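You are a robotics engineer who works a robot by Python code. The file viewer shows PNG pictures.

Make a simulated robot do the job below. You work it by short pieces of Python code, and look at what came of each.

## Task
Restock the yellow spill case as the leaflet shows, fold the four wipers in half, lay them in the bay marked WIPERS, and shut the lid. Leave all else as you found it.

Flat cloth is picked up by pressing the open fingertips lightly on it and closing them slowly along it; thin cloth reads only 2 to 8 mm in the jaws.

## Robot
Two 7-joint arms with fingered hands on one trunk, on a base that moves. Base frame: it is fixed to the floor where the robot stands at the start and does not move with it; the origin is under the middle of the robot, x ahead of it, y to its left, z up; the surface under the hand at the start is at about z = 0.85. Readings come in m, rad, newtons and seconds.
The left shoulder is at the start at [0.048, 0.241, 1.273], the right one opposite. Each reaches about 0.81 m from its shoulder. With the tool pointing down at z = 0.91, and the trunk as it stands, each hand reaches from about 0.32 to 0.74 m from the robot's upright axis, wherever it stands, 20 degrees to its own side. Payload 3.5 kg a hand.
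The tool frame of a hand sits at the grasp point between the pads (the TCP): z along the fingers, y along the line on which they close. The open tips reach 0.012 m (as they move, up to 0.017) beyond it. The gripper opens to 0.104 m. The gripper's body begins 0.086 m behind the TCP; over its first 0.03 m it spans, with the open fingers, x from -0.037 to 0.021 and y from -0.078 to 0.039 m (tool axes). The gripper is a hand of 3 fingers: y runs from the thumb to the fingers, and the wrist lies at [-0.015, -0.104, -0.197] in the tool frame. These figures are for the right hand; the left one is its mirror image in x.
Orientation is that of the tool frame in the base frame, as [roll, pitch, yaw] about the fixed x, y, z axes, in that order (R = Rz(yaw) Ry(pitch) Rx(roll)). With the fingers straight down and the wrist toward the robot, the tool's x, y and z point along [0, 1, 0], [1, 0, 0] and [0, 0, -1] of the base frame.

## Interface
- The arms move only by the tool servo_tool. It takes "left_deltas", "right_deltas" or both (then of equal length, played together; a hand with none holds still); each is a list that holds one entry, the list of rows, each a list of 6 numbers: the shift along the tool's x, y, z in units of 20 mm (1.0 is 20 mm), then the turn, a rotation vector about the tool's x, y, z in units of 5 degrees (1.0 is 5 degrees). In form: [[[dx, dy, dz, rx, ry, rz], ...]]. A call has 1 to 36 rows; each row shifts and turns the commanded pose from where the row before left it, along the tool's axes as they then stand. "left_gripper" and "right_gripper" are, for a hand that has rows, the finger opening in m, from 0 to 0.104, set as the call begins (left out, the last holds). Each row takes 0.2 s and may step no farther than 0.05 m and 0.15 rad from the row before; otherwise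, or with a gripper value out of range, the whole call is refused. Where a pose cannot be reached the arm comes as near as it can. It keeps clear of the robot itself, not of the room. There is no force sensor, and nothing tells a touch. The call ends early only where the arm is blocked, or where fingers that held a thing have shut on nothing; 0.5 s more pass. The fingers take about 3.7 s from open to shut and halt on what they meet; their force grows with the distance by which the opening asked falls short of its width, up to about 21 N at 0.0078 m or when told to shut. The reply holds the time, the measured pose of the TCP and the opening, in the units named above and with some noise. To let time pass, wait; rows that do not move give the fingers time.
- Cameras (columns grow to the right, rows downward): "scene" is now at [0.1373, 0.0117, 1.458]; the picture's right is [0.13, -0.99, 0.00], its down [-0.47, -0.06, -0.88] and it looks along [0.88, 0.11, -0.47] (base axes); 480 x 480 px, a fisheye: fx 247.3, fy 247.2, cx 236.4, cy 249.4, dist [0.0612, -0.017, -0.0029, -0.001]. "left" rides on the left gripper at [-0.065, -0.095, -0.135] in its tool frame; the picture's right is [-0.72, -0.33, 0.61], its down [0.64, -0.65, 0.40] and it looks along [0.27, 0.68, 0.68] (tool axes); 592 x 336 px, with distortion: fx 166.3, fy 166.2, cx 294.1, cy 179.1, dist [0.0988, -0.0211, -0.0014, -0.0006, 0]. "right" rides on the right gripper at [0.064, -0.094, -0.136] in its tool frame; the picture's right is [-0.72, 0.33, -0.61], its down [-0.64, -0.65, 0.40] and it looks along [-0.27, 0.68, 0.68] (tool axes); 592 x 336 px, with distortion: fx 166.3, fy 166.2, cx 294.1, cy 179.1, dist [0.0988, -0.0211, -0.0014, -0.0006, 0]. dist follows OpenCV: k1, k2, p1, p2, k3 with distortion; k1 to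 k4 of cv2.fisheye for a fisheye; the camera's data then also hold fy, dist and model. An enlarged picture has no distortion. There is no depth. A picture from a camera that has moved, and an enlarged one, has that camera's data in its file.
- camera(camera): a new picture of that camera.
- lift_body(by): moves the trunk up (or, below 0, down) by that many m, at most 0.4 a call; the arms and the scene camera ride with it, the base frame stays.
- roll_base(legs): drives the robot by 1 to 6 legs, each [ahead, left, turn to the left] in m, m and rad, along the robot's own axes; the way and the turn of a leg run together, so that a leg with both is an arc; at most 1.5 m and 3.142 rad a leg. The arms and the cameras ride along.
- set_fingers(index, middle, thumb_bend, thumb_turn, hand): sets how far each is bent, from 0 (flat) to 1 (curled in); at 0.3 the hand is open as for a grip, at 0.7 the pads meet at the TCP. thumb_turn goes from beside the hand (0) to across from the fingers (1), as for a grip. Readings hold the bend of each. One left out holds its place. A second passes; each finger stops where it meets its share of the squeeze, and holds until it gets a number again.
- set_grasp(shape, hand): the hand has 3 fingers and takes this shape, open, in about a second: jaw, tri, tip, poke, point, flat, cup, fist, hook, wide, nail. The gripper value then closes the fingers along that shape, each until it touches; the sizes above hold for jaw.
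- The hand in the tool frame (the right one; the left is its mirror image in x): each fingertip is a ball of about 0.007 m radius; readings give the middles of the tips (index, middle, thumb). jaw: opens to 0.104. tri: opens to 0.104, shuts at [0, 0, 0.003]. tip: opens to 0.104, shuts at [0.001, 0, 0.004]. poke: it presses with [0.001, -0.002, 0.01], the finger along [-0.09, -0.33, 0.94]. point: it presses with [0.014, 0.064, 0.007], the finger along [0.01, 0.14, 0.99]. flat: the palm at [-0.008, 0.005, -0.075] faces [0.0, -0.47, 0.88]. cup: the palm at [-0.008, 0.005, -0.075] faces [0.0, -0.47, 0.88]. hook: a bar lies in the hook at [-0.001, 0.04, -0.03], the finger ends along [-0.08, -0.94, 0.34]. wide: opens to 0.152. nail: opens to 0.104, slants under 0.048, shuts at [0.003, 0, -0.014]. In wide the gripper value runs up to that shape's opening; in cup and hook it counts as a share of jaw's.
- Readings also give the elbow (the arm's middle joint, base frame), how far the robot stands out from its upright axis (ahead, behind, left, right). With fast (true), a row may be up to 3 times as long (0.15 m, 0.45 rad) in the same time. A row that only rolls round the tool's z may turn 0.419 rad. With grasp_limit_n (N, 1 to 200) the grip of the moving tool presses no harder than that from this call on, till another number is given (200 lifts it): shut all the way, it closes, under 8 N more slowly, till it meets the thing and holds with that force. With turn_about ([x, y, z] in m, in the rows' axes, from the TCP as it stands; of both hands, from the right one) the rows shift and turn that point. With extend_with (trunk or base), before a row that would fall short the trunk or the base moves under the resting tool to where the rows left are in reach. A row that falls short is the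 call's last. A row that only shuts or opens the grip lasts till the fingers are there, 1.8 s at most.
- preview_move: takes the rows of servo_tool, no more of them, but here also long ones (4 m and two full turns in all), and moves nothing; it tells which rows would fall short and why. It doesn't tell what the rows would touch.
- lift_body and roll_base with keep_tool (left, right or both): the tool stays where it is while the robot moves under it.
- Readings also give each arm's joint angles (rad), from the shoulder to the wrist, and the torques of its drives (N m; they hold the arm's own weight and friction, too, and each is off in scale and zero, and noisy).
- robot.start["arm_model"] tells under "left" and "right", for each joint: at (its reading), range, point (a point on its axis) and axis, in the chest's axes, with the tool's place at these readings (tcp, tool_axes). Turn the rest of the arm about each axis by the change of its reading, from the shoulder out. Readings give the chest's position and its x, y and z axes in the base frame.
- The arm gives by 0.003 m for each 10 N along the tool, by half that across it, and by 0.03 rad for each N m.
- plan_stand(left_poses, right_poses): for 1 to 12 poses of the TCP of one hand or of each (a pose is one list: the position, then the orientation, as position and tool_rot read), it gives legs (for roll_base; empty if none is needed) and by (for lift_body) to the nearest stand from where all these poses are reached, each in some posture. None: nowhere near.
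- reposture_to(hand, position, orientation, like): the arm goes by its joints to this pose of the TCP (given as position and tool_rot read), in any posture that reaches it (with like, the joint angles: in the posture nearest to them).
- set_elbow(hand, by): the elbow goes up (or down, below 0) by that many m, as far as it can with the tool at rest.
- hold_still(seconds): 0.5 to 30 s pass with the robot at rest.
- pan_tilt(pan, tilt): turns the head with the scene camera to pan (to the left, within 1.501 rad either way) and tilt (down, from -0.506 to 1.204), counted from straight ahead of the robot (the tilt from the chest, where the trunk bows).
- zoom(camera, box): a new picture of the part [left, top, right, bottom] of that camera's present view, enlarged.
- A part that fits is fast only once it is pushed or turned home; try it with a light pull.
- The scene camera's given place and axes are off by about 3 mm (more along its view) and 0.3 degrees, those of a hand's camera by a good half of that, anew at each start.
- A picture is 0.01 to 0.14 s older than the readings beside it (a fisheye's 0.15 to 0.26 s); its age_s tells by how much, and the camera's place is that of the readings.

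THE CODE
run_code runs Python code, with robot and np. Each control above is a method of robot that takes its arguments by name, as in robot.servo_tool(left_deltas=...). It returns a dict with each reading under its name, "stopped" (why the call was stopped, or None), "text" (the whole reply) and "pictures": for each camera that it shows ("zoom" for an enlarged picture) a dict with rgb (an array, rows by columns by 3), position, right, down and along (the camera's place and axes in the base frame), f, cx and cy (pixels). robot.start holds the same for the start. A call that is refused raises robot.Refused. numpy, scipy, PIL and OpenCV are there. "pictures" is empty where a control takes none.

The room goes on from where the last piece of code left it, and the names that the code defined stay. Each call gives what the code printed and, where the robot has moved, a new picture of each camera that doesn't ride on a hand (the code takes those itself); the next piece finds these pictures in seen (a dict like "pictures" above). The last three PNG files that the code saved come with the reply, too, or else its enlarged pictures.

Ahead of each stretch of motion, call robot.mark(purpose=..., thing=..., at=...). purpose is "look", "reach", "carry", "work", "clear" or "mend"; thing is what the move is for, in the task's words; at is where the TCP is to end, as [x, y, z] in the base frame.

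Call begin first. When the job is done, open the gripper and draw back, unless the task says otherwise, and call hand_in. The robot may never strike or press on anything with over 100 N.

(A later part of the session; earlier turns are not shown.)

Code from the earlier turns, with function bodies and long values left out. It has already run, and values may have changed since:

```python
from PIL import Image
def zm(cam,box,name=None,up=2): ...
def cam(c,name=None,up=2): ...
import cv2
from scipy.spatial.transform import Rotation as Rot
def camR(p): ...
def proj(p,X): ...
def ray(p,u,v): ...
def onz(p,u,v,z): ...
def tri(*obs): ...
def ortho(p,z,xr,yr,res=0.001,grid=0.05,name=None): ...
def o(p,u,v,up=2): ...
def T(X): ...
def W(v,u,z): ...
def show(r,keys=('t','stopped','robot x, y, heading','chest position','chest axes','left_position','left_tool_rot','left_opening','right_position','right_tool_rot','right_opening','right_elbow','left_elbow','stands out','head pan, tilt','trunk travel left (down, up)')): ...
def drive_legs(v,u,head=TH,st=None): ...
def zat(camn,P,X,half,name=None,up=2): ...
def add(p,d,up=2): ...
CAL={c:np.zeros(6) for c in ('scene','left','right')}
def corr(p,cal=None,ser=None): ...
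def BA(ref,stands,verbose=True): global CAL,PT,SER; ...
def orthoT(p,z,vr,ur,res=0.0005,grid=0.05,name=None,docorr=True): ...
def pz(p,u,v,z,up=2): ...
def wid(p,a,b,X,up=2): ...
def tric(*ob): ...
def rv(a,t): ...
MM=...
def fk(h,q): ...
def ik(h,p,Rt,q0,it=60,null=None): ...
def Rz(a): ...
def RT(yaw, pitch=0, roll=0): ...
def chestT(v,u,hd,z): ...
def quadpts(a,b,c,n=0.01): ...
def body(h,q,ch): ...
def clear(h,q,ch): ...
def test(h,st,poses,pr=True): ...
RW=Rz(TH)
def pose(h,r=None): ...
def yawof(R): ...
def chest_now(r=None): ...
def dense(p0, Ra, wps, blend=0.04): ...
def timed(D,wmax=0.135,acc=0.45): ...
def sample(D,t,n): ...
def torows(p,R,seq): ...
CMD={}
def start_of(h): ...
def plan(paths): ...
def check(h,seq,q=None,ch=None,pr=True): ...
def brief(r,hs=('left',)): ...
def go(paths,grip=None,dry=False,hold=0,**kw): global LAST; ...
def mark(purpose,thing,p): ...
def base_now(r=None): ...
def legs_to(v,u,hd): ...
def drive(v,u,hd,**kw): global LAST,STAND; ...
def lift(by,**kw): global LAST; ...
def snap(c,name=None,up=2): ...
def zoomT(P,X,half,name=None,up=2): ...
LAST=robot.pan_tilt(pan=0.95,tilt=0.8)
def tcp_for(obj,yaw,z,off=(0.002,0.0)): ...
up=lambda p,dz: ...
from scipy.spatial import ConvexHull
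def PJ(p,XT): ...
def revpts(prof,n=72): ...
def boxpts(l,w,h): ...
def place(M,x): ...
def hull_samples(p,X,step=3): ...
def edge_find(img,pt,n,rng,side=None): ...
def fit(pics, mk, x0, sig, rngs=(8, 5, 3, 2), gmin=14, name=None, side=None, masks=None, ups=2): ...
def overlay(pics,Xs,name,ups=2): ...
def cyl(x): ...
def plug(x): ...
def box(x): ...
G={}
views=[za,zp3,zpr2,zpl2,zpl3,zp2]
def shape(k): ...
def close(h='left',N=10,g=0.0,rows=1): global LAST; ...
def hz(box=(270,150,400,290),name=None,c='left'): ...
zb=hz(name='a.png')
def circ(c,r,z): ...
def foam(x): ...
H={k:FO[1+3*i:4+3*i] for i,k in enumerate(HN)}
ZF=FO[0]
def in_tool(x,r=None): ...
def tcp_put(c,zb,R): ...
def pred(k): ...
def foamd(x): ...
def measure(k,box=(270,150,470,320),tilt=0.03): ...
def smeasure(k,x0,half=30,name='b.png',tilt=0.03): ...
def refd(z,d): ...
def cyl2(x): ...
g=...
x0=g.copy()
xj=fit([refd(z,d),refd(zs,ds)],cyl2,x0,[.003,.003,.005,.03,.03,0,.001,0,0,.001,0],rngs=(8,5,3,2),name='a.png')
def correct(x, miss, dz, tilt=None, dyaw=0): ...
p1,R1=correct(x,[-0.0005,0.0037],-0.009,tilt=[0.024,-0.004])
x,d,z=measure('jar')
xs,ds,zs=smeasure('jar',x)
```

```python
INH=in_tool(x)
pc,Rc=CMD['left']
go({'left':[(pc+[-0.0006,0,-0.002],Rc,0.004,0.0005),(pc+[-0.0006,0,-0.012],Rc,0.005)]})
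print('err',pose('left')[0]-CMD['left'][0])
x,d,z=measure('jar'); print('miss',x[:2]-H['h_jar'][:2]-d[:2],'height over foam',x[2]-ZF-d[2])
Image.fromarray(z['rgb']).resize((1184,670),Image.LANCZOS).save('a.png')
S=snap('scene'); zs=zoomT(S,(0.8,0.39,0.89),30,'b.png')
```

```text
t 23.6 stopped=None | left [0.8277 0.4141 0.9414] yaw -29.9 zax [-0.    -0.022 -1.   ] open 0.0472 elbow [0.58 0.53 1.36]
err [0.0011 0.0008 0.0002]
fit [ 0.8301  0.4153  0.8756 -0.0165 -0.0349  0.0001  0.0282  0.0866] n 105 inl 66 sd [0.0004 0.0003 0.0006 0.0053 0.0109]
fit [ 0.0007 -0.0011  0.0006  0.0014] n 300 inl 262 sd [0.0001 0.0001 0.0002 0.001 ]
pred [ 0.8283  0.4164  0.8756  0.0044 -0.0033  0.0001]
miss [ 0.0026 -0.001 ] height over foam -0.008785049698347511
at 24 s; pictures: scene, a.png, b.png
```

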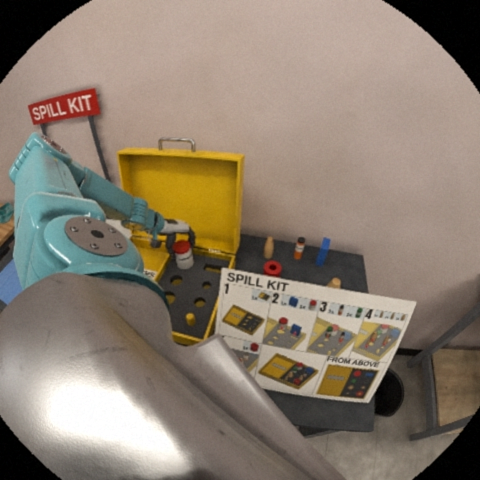

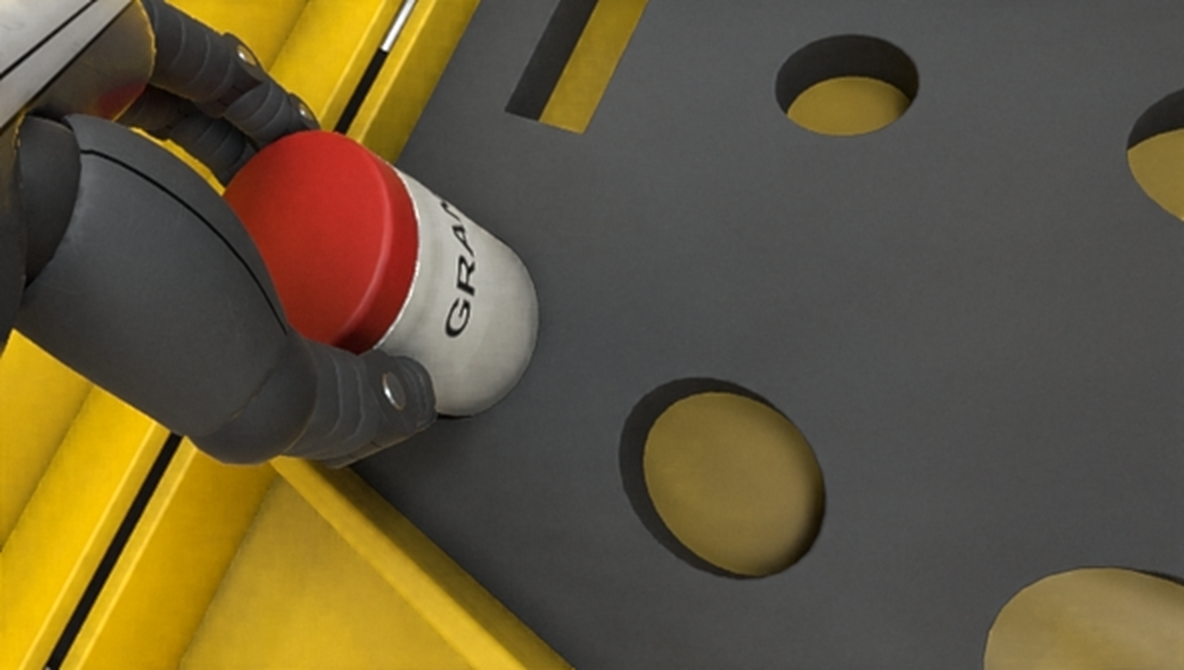

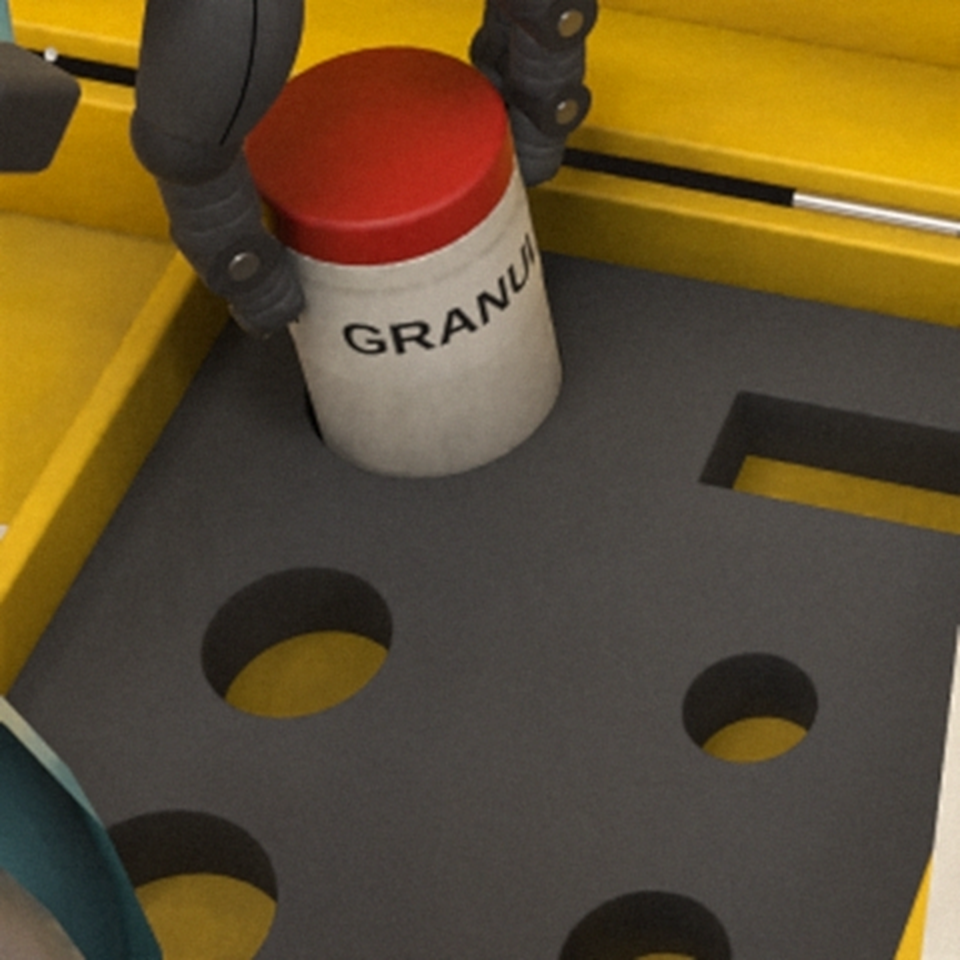

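```python
zq=refd(z,d)
for zz in (0.856,0.859,0.862,0.865):
    print(zz,[round(float(np.linalg.norm(pz(zq,u,v,zz)[:2]-H[k][:2])-H[k][2]),4) for k,u,v in [('h_green',644,470),('h_green',670,410),('h_putty',846,77)]])
INH0=INH
print('bottom now',pred('jar')[:3]-d[:3])
pc,Rc=CMD['left']
mark('work','granules jar',pc-[0,0,0.017])
go({'left':[(pc+[0,0,-0.018],Rc,0.008)]})
print('err',pose('left')[0]-CMD['left'][0],LAST['left_joint torques'],LAST['left_fingertips'])
z2=hz((270,150,470,320),'a.png')
def topfit(k,z,x0):
    # fit a seated part: upright, only x,y,z free
    return fit([z],shape(k),x0,[.001,.001,.004,0,0,0]+[0]*(len(x0)-6),rngs=(8,5,3,2))
S=snap('scene'); zs=zoomT(S,(0.8,0.39,0.89),30,'b.png')
```

```text
0.856 [0.0011, 0.0003, 0.0024]
0.859 [0.0004, -0.0004, 0.0008]
0.862 [-0.0004, -0.001, -0.0008]
0.865 [-0.0011, -0.0017, -0.0024]
bottom now [0.8276 0.4175 0.8751]
t 24.8 stopped=None | left [0.8277 0.413  0.9262] yaw -29.9 zax [ 0.002 -0.023 -1.   ] open 0.0475 elbow [0.59 0.53 1.35]
err [ 0.0011 -0.0004  0.003 ] [-0.24, 4.32, 0.98, 0.56, 0.16, -0.02, -0.05] [[-0.006, 0.0312, 0.0033], [0.012, 0.0291, 0.0038], [0.0002, -0.0339, 0.0032]]
at 25 s; pictures: scene, a.png, b.png
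```

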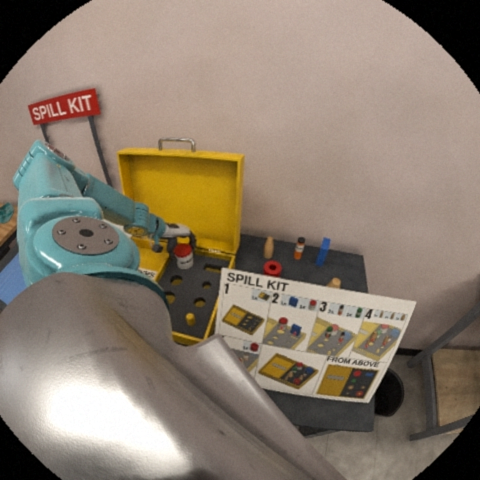

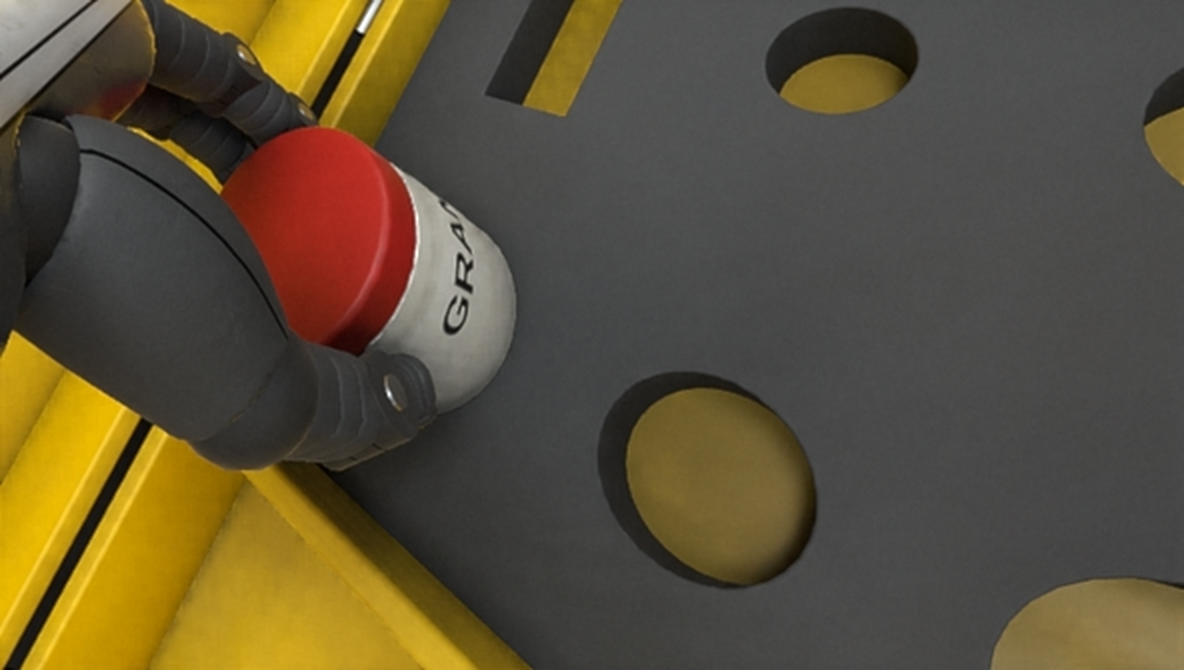

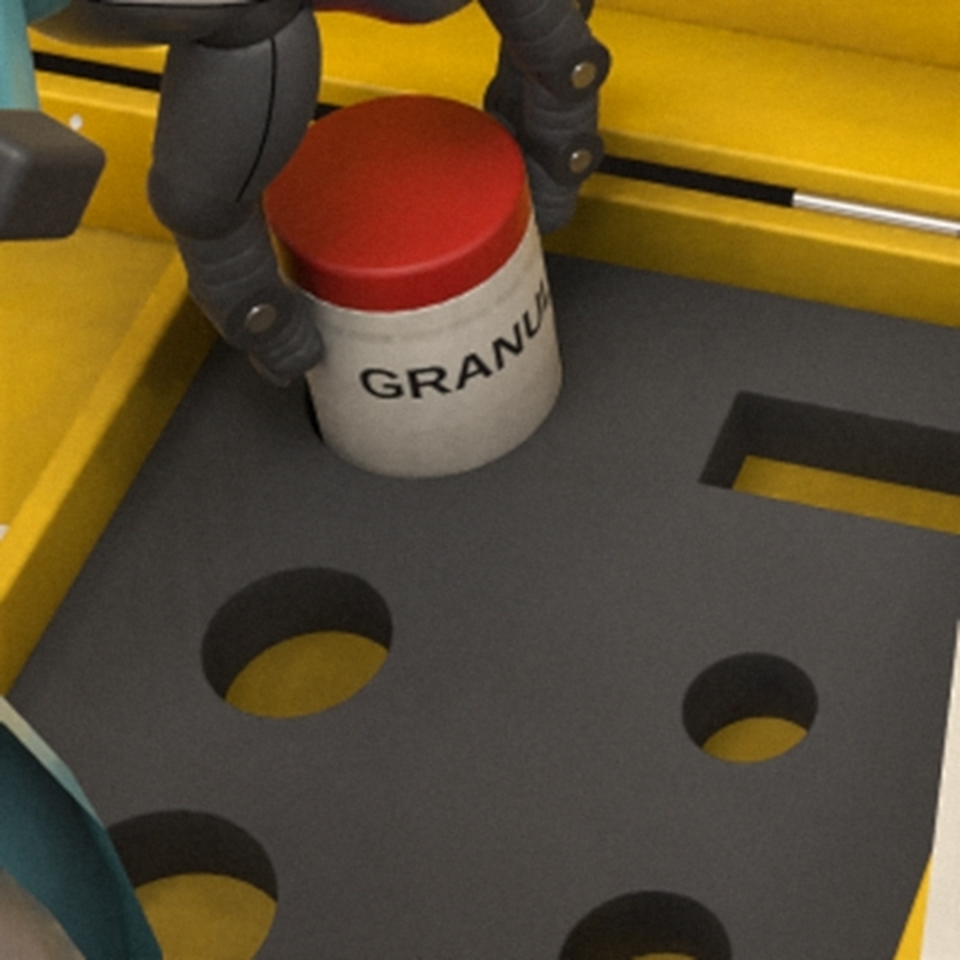

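```python
def seat_h(k,z,c):
    x0=G[k].copy(); x0[:3]=[c[0],c[1],0.86]; x0[3:5]=0
    x=fit([z],shape(k),x0,[.0007,.0007,.005,0,0,0]+[0]*(len(x0)-6),rngs=(8,5,3,2)); return x
x1=seat_h('jar',zs,H['h_jar'])
pc,Rc=CMD['left']
go({'left':[(pc+[0,0,0.006],Rc,0.006)]})
print('err',pose('left')[0]-CMD['left'][0],LAST['left_joint torques'])
zs2=zoomT(S,(0.8,0.39,0.89),30,'b.png'); x2=seat_h('jar',zs2,H['h_jar'])
```

```text
fit [0.8276 0.4162 0.8611 0.     0.     0.     0.0282 0.0866] n 118 inl 90 sd [0.0006 0.0004 0.0006]
t 25.9 stopped=None | left [0.8278 0.4141 0.9293] yaw -30.0 zax [-0.    -0.022 -1.   ] open 0.0475 elbow [0.59 0.53 1.35]
err [0.0012 0.0008 0.0001] [1.9, 8.53, 3.8, 0.23, 0.09, 0.69, 0.09]
fit [0.8274 0.4166 0.8626 0.     0.     0.     0.0282 0.0866] n 123 inl 81 sd [0.0006 0.0004 0.0006]
at 26 s; pictures: scene, b.png
```

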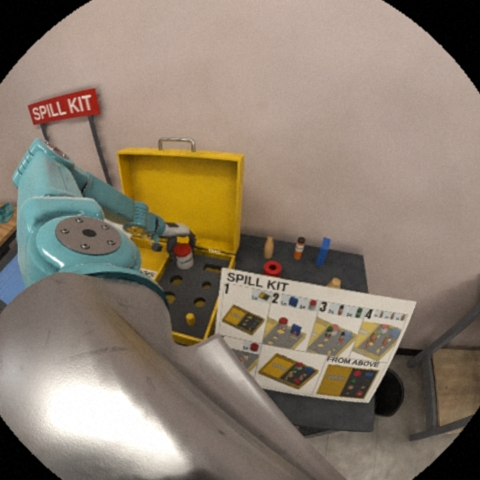

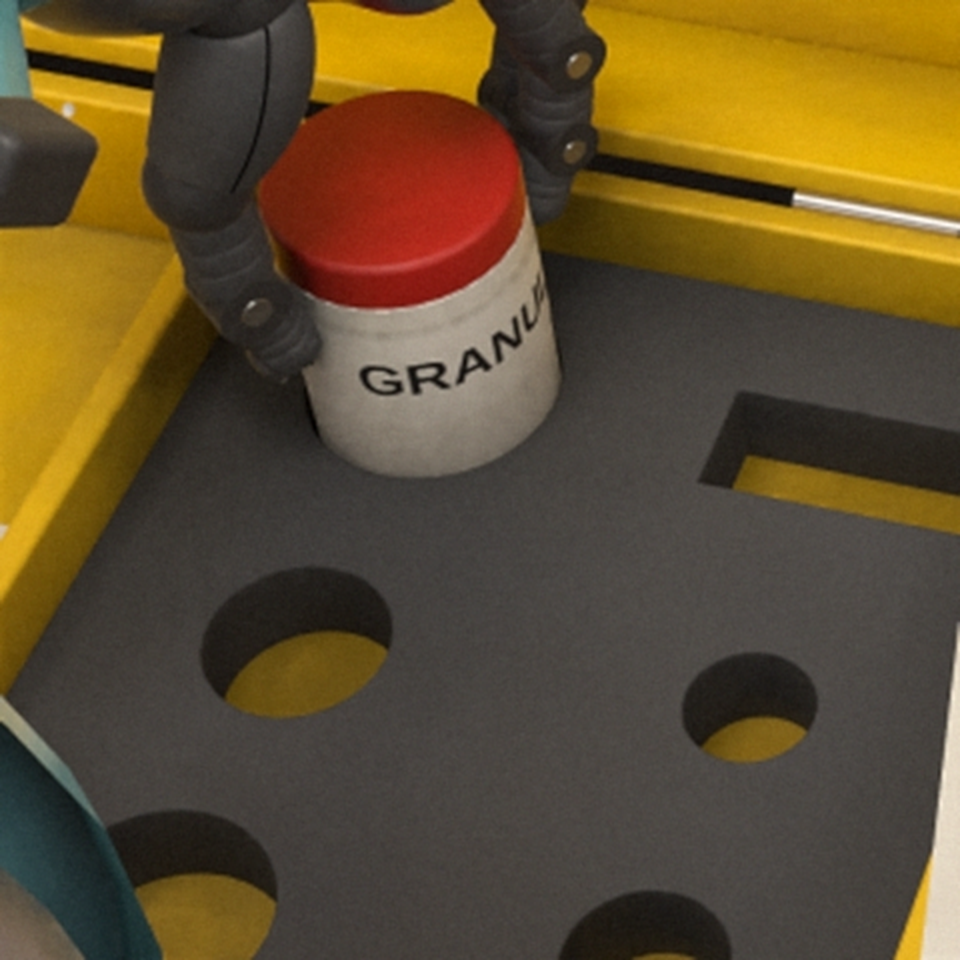

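```python
pc,Rc=CMD['left']; pc=pc+[0,0.0004,0]
mark('work','granules jar',pc-[0,0,0.003])
go({'left':[(pc+[0,0,0.023],Rc,0.012,0.0005),(pc+[0,0,-0.0105],Rc,0.008)]},grip={'left':0.0},grasp_limit_n=20)
print('err',pose('left')[0]-CMD['left'][0],LAST['left_joint torques'])
zs2=zoomT(S,(0.8,0.39,0.89),30,'a.png'); x2=seat_h('jar',zs2,H['h_jar'])
pm=pose('left')[0]; pc,Rc=CMD['left']
go({'left':[(np.array([pc[0],pc[1],pm[2]+0.0035]),Rc,0.008)]})
print('err',pose('left')[0]-CMD['left'][0],LAST['left_joint torques'])
zs2=zoomT(S,(0.8,0.39,0.89),30,'b.png'); x2=seat_h('jar',zs2,H['h_jar'])
```

```text
t 27.9 stopped=None | left [0.8282 0.4129 0.9257] yaw -29.7 zax [ 0.003 -0.022 -1.   ] open 0.0461 elbow [0.59 0.53 1.35]
err [ 0.0016 -0.0009  0.007 ] [-1.49, 1.59, -1.69, 1.49, 0.01, -0.53, -0.15]
fit [0.8278 0.416  0.8613 0.     0.     0.     0.0282 0.0866] n 114 inl 82 sd [0.0006 0.0004 0.0006]
t 28.9 stopped=None | left [0.8272 0.4145 0.9296] yaw -30.0 zax [-0.    -0.022 -1.   ] open 0.0461 elbow [0.59 0.53 1.35]
err [0.0006 0.0008 0.0004] [2.78, 8.21, 2.97, 0.1, 0.24, 0.68, 0.0]
fit [0.8271 0.4173 0.8625 0.     0.     0.     0.0282 0.0866] n 121 inl 48 sd [0.0006 0.0004 0.0007]
at 29 s; pictures: scene, a.png, b.png
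```

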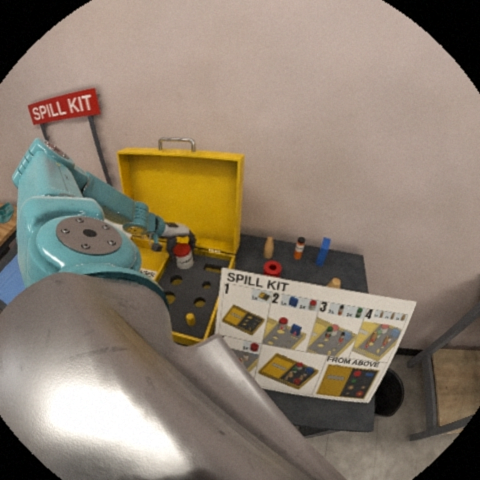

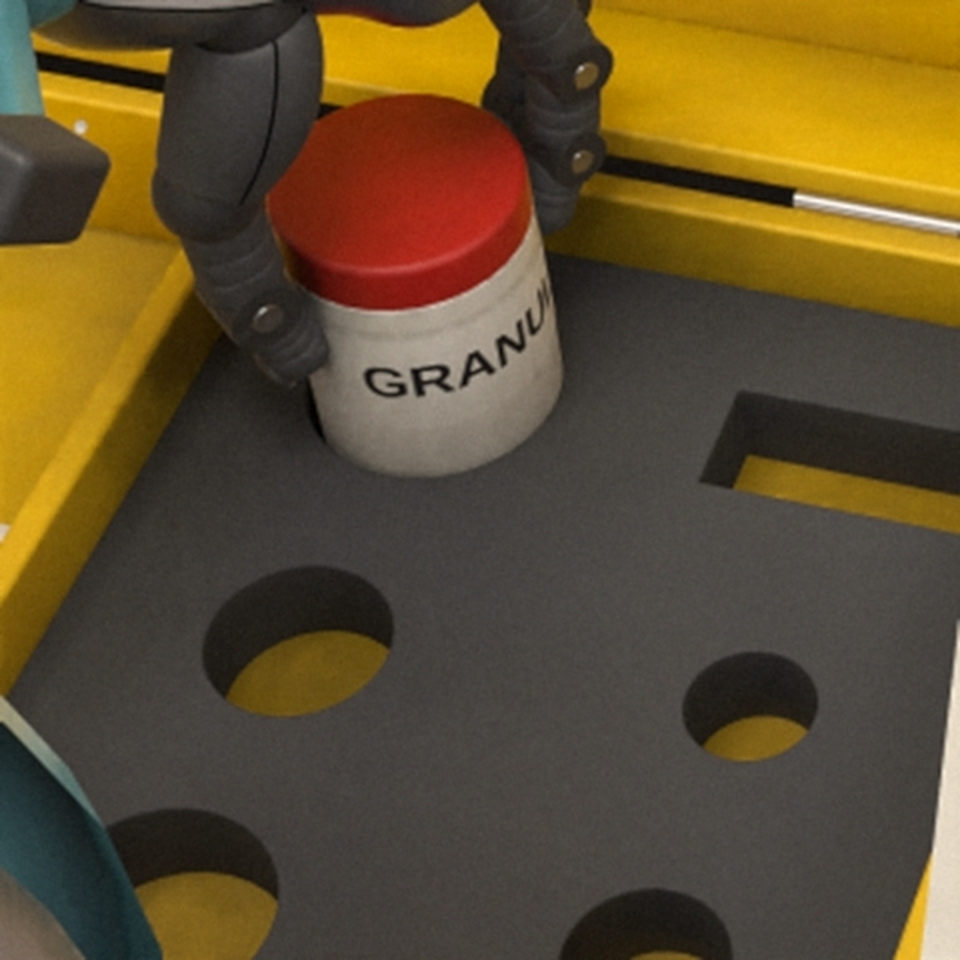

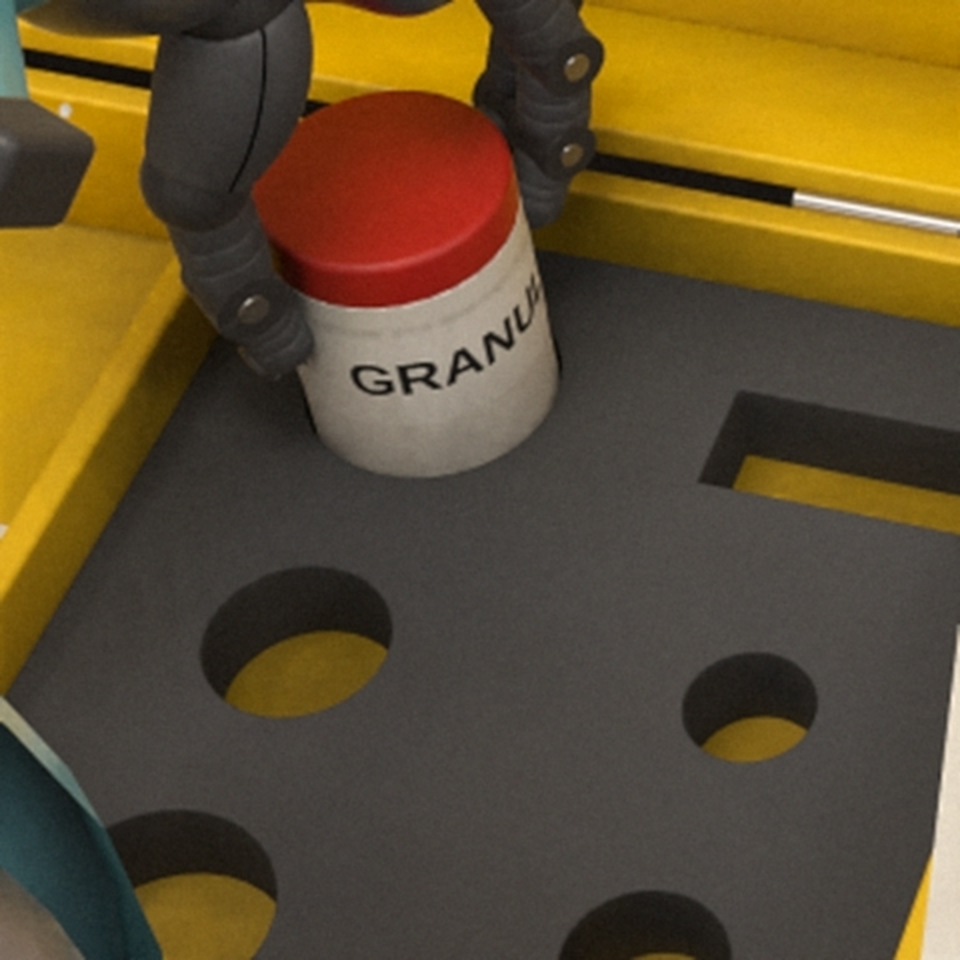

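```python
def check(h,seq,q=None,ch=None,pr=True):
    ch=ch or chest_now(); q=np.array(LAST[h+'_joint angles']) if q is None else q; o_=[]
    for p,R in seq:
        q,e=ik(h,ch[1].T@(p-ch[0]),ch[1].T@R,q,it=25); a,b,el=clear(h,q,ch); o_.append((e,a,b))
    o_=np.array(o_)
    if pr: print(h,'rows',len(seq),'ikerr %.3f leaf %.3f(row %d) lid %.3f(row %d)'%(o_[:,0].max(),o_[:,1].min(),o_[:,1].argmin(),o_[:,2].min(),o_[:,2].argmin()),'elbow',el.round(2),'q',q.round(2))
    return q
def body(h,q,ch):
    c,Rc=ch; x,R,P,A=fk(h,q); P=P@Rc.T+c; x=Rc@x+c; R=Rc@R; s=1 if h=='right' else -1
    B=[]
    for a,b,r in [(P[1],P[3],.055),(P[3],P[4],.05),(P[4],P[5],.04),(P[5],P[6],.05),(P[6],x+R@[0,-0.02,-0.1],.04),(x+R@[0,0.03,-0.08],x+R@[0,0.045,0],.02),(x+R@[0,-0.04,-0.08],x+R@[0,-0.045,0],.02)]:
        for t in np.linspace(0,1,7): B.append([*(a+t*(b-a)),r])
    B.append([*(x+R@[0.064*s,-0.1,-0.145]),.028])
    return np.array(B),P
pc,Rc=CMD['left']
yb=np.degrees(G['box'][5]); pg,Rg=tcp_for(G['box'],yb,0.914,off=(0.0025,-0.0007))
path=[(up(pc,0.075),RT(-30),0.035,0.03),(np.array([0.82,0.17,1.03]),RT(-25),0.045,0.08),(up(pg,0.11),Rg,0.045,0.05),(up(pg,0.04),Rg,0.03,0.01),(pg,Rg,0.018)]
sq=go({'left':path},dry=True)
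```

```text
left rows 19 ikerr 0.019 leaf 0.046(row 18) lid 0.008(row 0) elbow [0.65 0.13 1.22] q [ 1.18  0.22 -1.37  0.16  0.92 -0.63  0.75]
left hand would fall short: row 17, 18, 19 (row 17: the arm is stretched; short by 0.01 m and 0.0 rad; the last pose is in reach with the trunk moved by -0.15 m; with extend_with the robot looks for a place from which the rows are in reach)
left fingertips at the last pose, as now bent (base frame): [[0.898, -0.474, 0.91], [0.908, -0.459, 0.91], [0.85, -0.431, 0.911]]
at 29 s; pictures: scene
```

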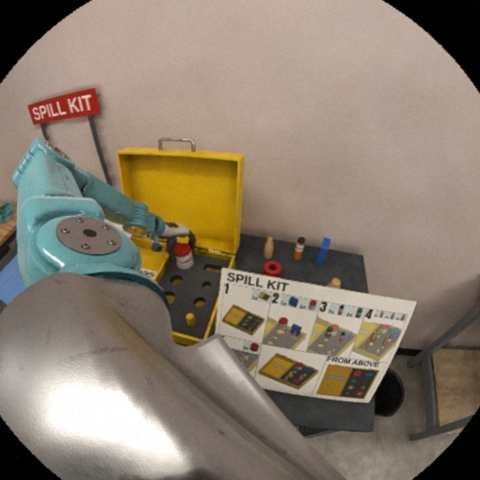

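```python
def simseq(h,st,q,start,wps,label=''):
    D=dense(*start,wps); t=timed(D); seq=sample(D,t,int(np.ceil(t[-1]))); ch=chestT(*st); print(label,end=' '); return check(h,seq,q,ch),seq[-1]
def wd(st,p,R,h='left'):
    ch=chestT(*st); sh=ch[0]+ch[1]@MM[h]['pt'][1]; return np.linalg.norm(p+R@[0.015 if h=='left' else -0.015,-0.104,-0.197]-sh)
print(base_now(),chest_now()[0], wd((0.2325,0.119,-40.6,1.344),pg,Rg))
ps=np.array([0.827,0.317,0.925]); pp,Rpp=tcp_for(G['putty'],-40,0.92); php=np.array([0.7566,0.317,0.93])
for st in [(0.24,0.085,-44,1.344),(0.24,0.06,-41,1.344),(0.24,0.1,-47,1.344)]:
    print(st,wd(st,pg,Rg)); q=np.array([0.766, 0.878, -0.904, 1.524, 0.62, -1.018, 0.819]); s0=(np.array([0.86,0.03,1.0]),RT(-30))
    q,s0=simseq('left',st,q,s0,[(up(pg,0.1),Rg,0.045),(pg,Rg,0.02)],'box')
    q,s0=simseq('left',st,q,s0,[(up(pg,0.125),Rg,0.03),(np.array([0.83,0.12,1.045]),RT(-45),0.045),(up(ps,0.1),RT(-90),0.045),(ps,RT(-90),0.02)],'slot')
    q,s0=simseq('left',st,q,s0,[(up(ps,0.08),RT(-90),0.03),(np.array([0.84,0.15,1.02]),RT(-60),0.045),(up(pp,0.08),Rpp,0.045),(pp,Rpp,0.02)],'putty')
    q,s0=simseq('left',st,q,s0,[(up(pp,0.11),Rpp,0.03),(np.array([0.83,0.15,1.04]),RT(-40),0.045),(up(php,0.1),RT(-40),0.045),(php,RT(-40),0.02)],'hputty')
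```

```text
(array([0.2326, 0.1193]), np.float64(-40.63655076039873)) [0.2447 0.109  1.3437] 0.594896241504063
(0.24, 0.085, -44, 1.344) 0.5612605989094297
box left rows 9 ikerr 0.000 leaf 0.028(row 8) lid 0.143(row 2) elbow [0.69 0.18 1.19] q [ 0.95  0.55 -0.89  0.75  0.49 -0.87  0.88]
slot left rows 20 ikerr 0.035 leaf 0.032(row 0) lid 0.033(row 19) elbow [0.65 0.44 1.33] q [ 1.11  1.6  -1.98  1.27  2.84 -0.8  -2.04]
putty left rows 15 ikerr 0.002 leaf 0.075(row 6) lid 0.035(row 0) elbow [0.71 0.29 1.23] q [ 0.97  0.96 -1.28  1.02  1.27 -0.53  0.19]
hputty left rows 17 ikerr 0.000 leaf 0.045(row 9) lid 0.075(row 0) elbow [0.55 0.51 1.34] q [ 1.48  2.02 -2.33  1.97  0.48 -0.13  0.84]
(0.24, 0.06, -41, 1.344) 0.5615110671172343
box left rows 9 ikerr 0.000 leaf 0.026(row 8) lid 0.150(row 2) elbow [0.68 0.17 1.19] q [ 0.96  0.53 -0.9   0.75  0.5  -0.85  0.84]
slot left rows 20 ikerr 0.019 leaf 0.029(row 0) lid 0.033(row 19) elbow [0.64 0.43 1.32] q [ 0.78  1.55 -1.62  1.19  2.84 -0.86 -2.04]
putty left rows 15 ikerr 0.002 leaf 0.060(row 14) lid 0.035(row 0) elbow [0.69 0.28 1.21] q [ 0.85  0.89 -0.99  0.98  1.2  -0.62  0.03]
hputty left rows 17 ikerr 0.000 leaf 0.045(row 9) lid 0.077(row 16) elbow [0.54 0.5  1.35] q [ 1.38  1.95 -2.26  1.91  0.49 -0.06  0.86]
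(0.24, 0.1, -47, 1.344) 0.5573241351053897
box left rows 9 ikerr 0.000 leaf 0.031(row 8) lid 0.137(row 2) elbow [0.7  0.18 1.19] q [ 0.92  0.6  -0.87  0.8   0.48 -0.89  0.92]
slot left rows 20 ikerr 0.008 leaf 0.035(row 0) lid 0.032(row 19) elbow [0.65 0.45 1.33] q [ 1.49  1.68 -2.33  1.32  2.84 -0.77 -2.  ]
putty left rows 15 ikerr 0.000 leaf 0.075(row 6) lid 0.035(row 0) elbow [0.72 0.29 1.25] q [ 1.05  1.03 -1.47  1.06  1.29 -0.46  0.32]
hputty left rows 17 ikerr 0.000 leaf 0.045(row 9) lid 0.074(row 0) elbow [0.55 0.52 1.33] q [ 1.53  2.1  -2.37  2.    0.51 -0.17  0.78]
at 29 s; pictures: none, as the robot has not moved
```

```python
pc,Rc=CMD['left']
mark('clear','granules jar',up(pc,0.075))
go({'left':[(pc+[0,0,-0.003],Rc,0.008)]})
def release(g,h='left'):
    global LAST
    LAST=robot.servo_tool(**{h+'_deltas':[[[0.]*6]],h+'_gripper':float(g)}); brief(LAST,(h,))
release(0.072)
mark('reach','glove box',pg)
go({'left':[(up(pc,0.075),RT(-30),0.035,0.03),(np.array([0.81,0.2,1.035]),RT(-22),0.045,0.08),(np.array([0.90,0.08,1.035]),RT(-10),0.045)]})
drive(0.24,0.085,-43.5)
path=[(up(pg,0.10),Rg,0.045,0.05),(up(pg,0.045),Rg,0.03)]
sq=go({'left':path+[(pg,Rg,0.018)]},dry=True)
```

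```text
t 29.7 stopped=None | left [0.8279 0.4136 0.9275] yaw -29.9 zax [-0.001 -0.023 -1.   ] open 0.0457 elbow [0.59 0.53 1.35]
t 31.2 stopped=None | left [0.8267 0.4143 0.9265] yaw -29.9 zax [-0.001 -0.023 -1.   ] open 0.0727 elbow [0.59 0.53 1.35]
t 34.2 stopped=None | left [0.8996 0.0802 1.0349] yaw -10.1 zax [-0.002  0.    -1.   ] open 0.0727 elbow [0.69 0.37 1.26]
base (array([0.2399, 0.0851]), np.float64(-43.43476544530393))
t 35.7 stopped=None | left [0.9045 0.0134 1.0352] yaw -12.9 zax [-0.    -0.002 -1.   ] open 0.0727 elbow [0.71 0.31 1.26] | right [ 0.4272 -0.3759  1.2549] yaw -43.2 zax [-0.    -0.003 -1.   ] open 0.1037 elbow [ 0.1  -0.42  1.34]
left rows 8 ikerr 0.000 leaf 0.046(row 7) lid 0.143(row 1) elbow [0.69 0.17 1.21] q [ 1.04  0.55 -1.16  0.69  0.65 -0.8   0.95]
every row is in reach
left fingertips at the last pose, as now bent (base frame): [[0.908, -0.482, 0.91], [0.918, -0.468, 0.91], [0.841, -0.426, 0.911]]
at 36 s; pictures: scene
```

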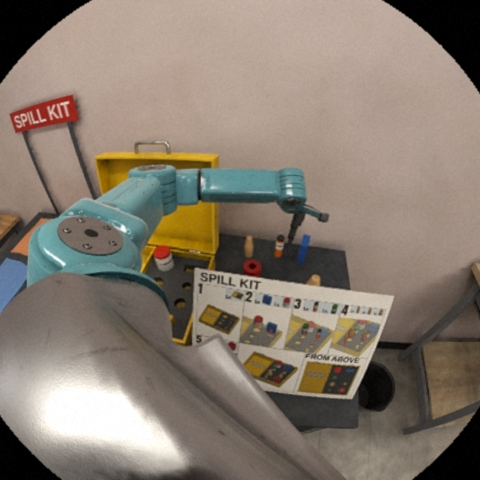

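```python
z=hz((250,140,420,320)); 
x=fit([z],box,G['box'],[.003,.003,0,0,0,.02,0,0,0],name='b.png')
pg,Rg=tcp_for(x,np.degrees(x[5]),0.914,off=(0.0025,-0.0007))
assert np.linalg.norm(x[:2]-G['box'][:2])<0.004
go({'left':[(up(pg,0.09),Rg,0.045,0.05),(up(pg,0.04),Rg,0.03,0.01),(pg,Rg,0.018)]},grip={'left':0.078})
z=hz(); x=fit([z],box,x,[.003,.003,0,0,0,.02,0,0,0],name='a.png'); print(in_tool(x)[0])
```

```text
fit [ 0.9846 -0.0403  0.849   0.      0.     -0.1951  0.0595  0.0838  0.0257] n 84 inl 84 sd [0.0005 0.0002 0.0079]
t 37.6 stopped=None | left [ 0.9841 -0.0435  0.9134] yaw -11.4 zax [-0.003  0.005 -1.   ] open 0.0785 elbow [0.69 0.17 1.2 ]
fit [ 0.9832 -0.0393  0.849   0.      0.     -0.198   0.0595  0.0838  0.0257] n 126 inl 93 sd [0.0002 0.0001 0.0052]
[ 0.0037 -0.0015  0.0644]
at 38 s; pictures: scene, b.png, a.png
```

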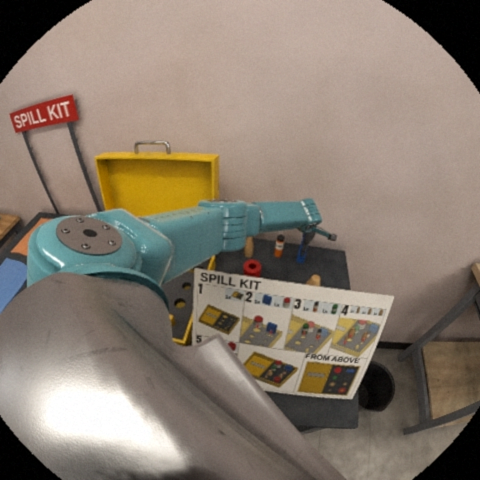

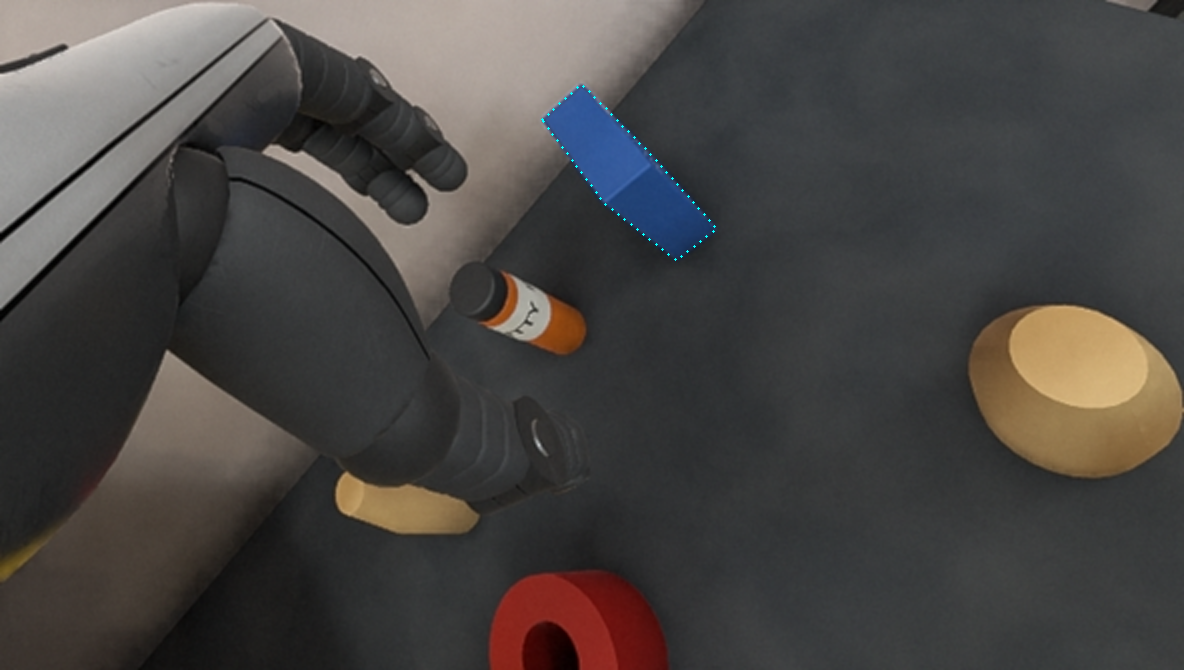

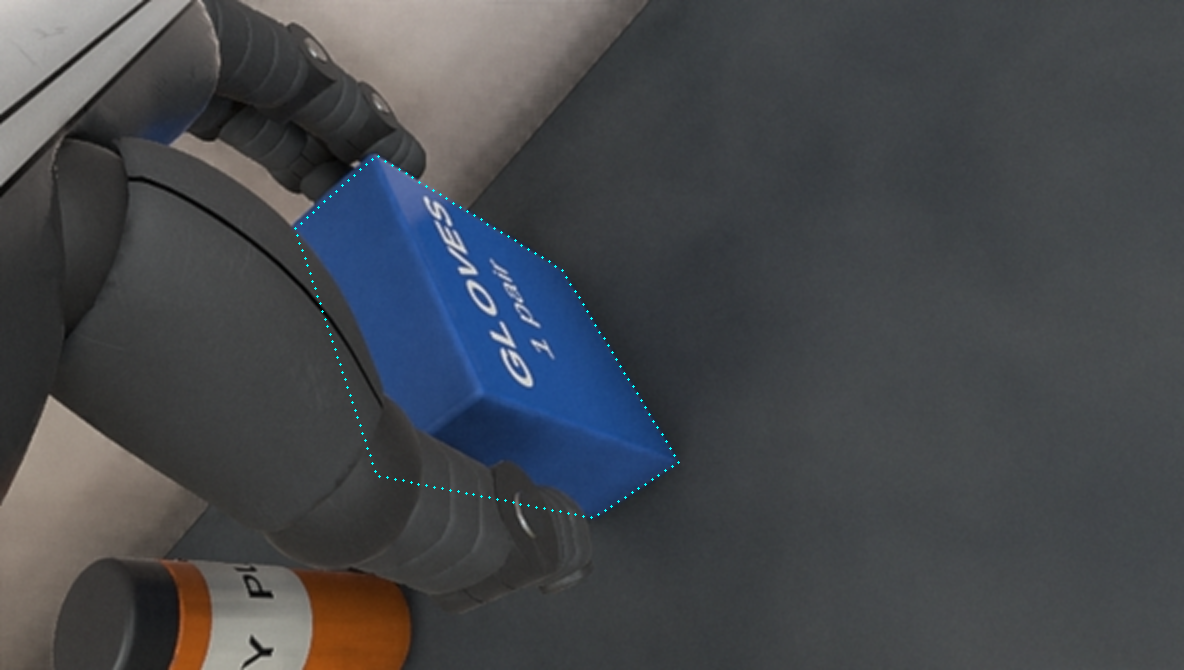

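```python
close(N=12)
z=hz(); G['box'][2]=0.8505; G['box'][7]=0.0825; x[2]=0.8505; x[7]=0.0825
x=fit([z],box,x,[.003,.003,0,0.01,0.01,.03,0,0,0],name='a.png'); INH=in_tool(x); print(INH[0],x[5]-np.radians(yawof(pose('left')[1])))
yrel=np.degrees(x[5])-yawof(pose('left')[1])
Rp=RT(-90-yrel); ph=tcp_put(H['slot'],ZF+0.012,Rp)
path=[(up(pg,0.03),Rg,0.02,0.01),(np.array([0.97,-0.035,1.04]),Rg,0.04,0.04),(np.array([0.84,0.14,1.04]),RT(-50),0.045,0.08),(up(ph,0.06),Rp,0.04,0.04),(ph,Rp,0.02)]
sq=go({'left':path},dry=True)
```

```text
t 39.3 stopped=None | left [ 0.9842 -0.0434  0.9135] yaw -11.3 zax [-0.003  0.004 -1.   ] open 0.0533 elbow [0.69 0.17 1.2 ]
[[-0.0064, 0.0329, 0.0028], [0.0109, 0.0335, 0.0043], [-0.0002, -0.0361, 0.0032]] [0.5, 0.5, 0.49, 1.0]
fit [ 0.9832 -0.0388  0.8505 -0.0013  0.009  -0.1864  0.0595  0.0825  0.0257] n 127 inl 99 sd [0.0002 0.0001 0.0038 0.0086 0.0063]
[ 0.0041 -0.0016  0.063 ] 0.010582141490057956
left rows 18 ikerr 0.000 leaf 0.047(row 0) lid 0.044(row 17) elbow [0.63 0.46 1.34] q [ 1.02  1.68 -1.78  1.37  2.76 -0.82 -1.9 ]
every row is in reach
left fingertips at the last pose, as now bent (base frame): [[0.859, -0.086, 0.955], [0.875, -0.093, 0.955], [0.894, -0.026, 0.956]]
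at 39 s; pictures: scene, a.png
```

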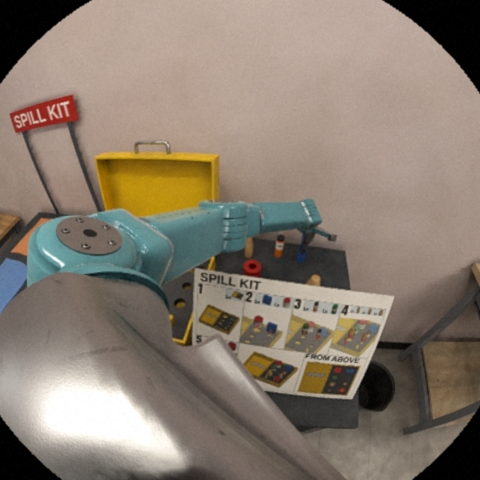

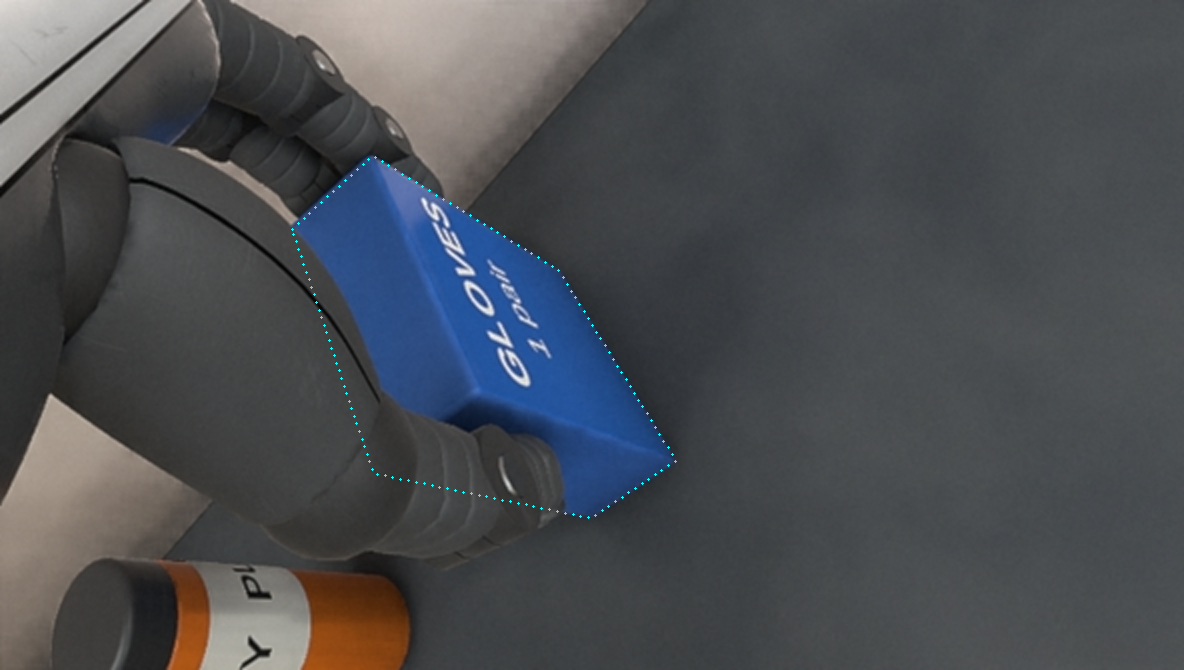

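```python
ph=tcp_put(H['slot'][:2]+[0,-0.001],ZF+0.008,Rp)
path=path[:3]+[(up(ph,0.06),Rp,0.04,0.04),(ph,Rp,0.018)]
mark('carry','glove box',tcp_put(H['slot'],0.860,Rp))
go({'left':path}); print(LAST['left_joint angles'],'err',pose('left')[0]-CMD['left'][0])
x,d,z=measure('box',box=(250,130,470,330)); print('miss',x[:2]-H['slot'][:2]-d[:2],'height over foam',x[2]-ZF-d[2],'yaw',np.degrees(x[5]-d[3]))
S=snap('scene'); zs=zoomT(S,(0.8,0.33,0.9),30,'b.png')
```

```text
t 43.2 stopped=None | left [0.8226 0.3147 0.9544] yaw -90.5 zax [-0.002  0.004 -1.   ] open 0.0529 elbow [0.64 0.46 1.34]
[1.005, 1.669, -1.777, 1.361, 2.77, -0.808, -1.908] err [-0.0001 -0.0001 -0.0004]
fit [ 0.826   0.3167  0.8916  0.0324  0.0133 -1.5695  0.0595  0.0825  0.0257] n 91 inl 79 sd [0.0003 0.0004 0.0006 0.0153 0.0079 0.01  ]
fit [ 0.0022 -0.0023  0.0002  0.0015] n 303 inl 261 sd [0.0001 0.0001 0.0002 0.0011]
pred [ 0.8266  0.3164  0.8914  0.0086  0.0079 -1.5694]
miss [-0.003   0.0017] height over foam 0.00767687611006906 yaw -90.0153002323808
at 43 s; pictures: scene, a.png, b.png
```

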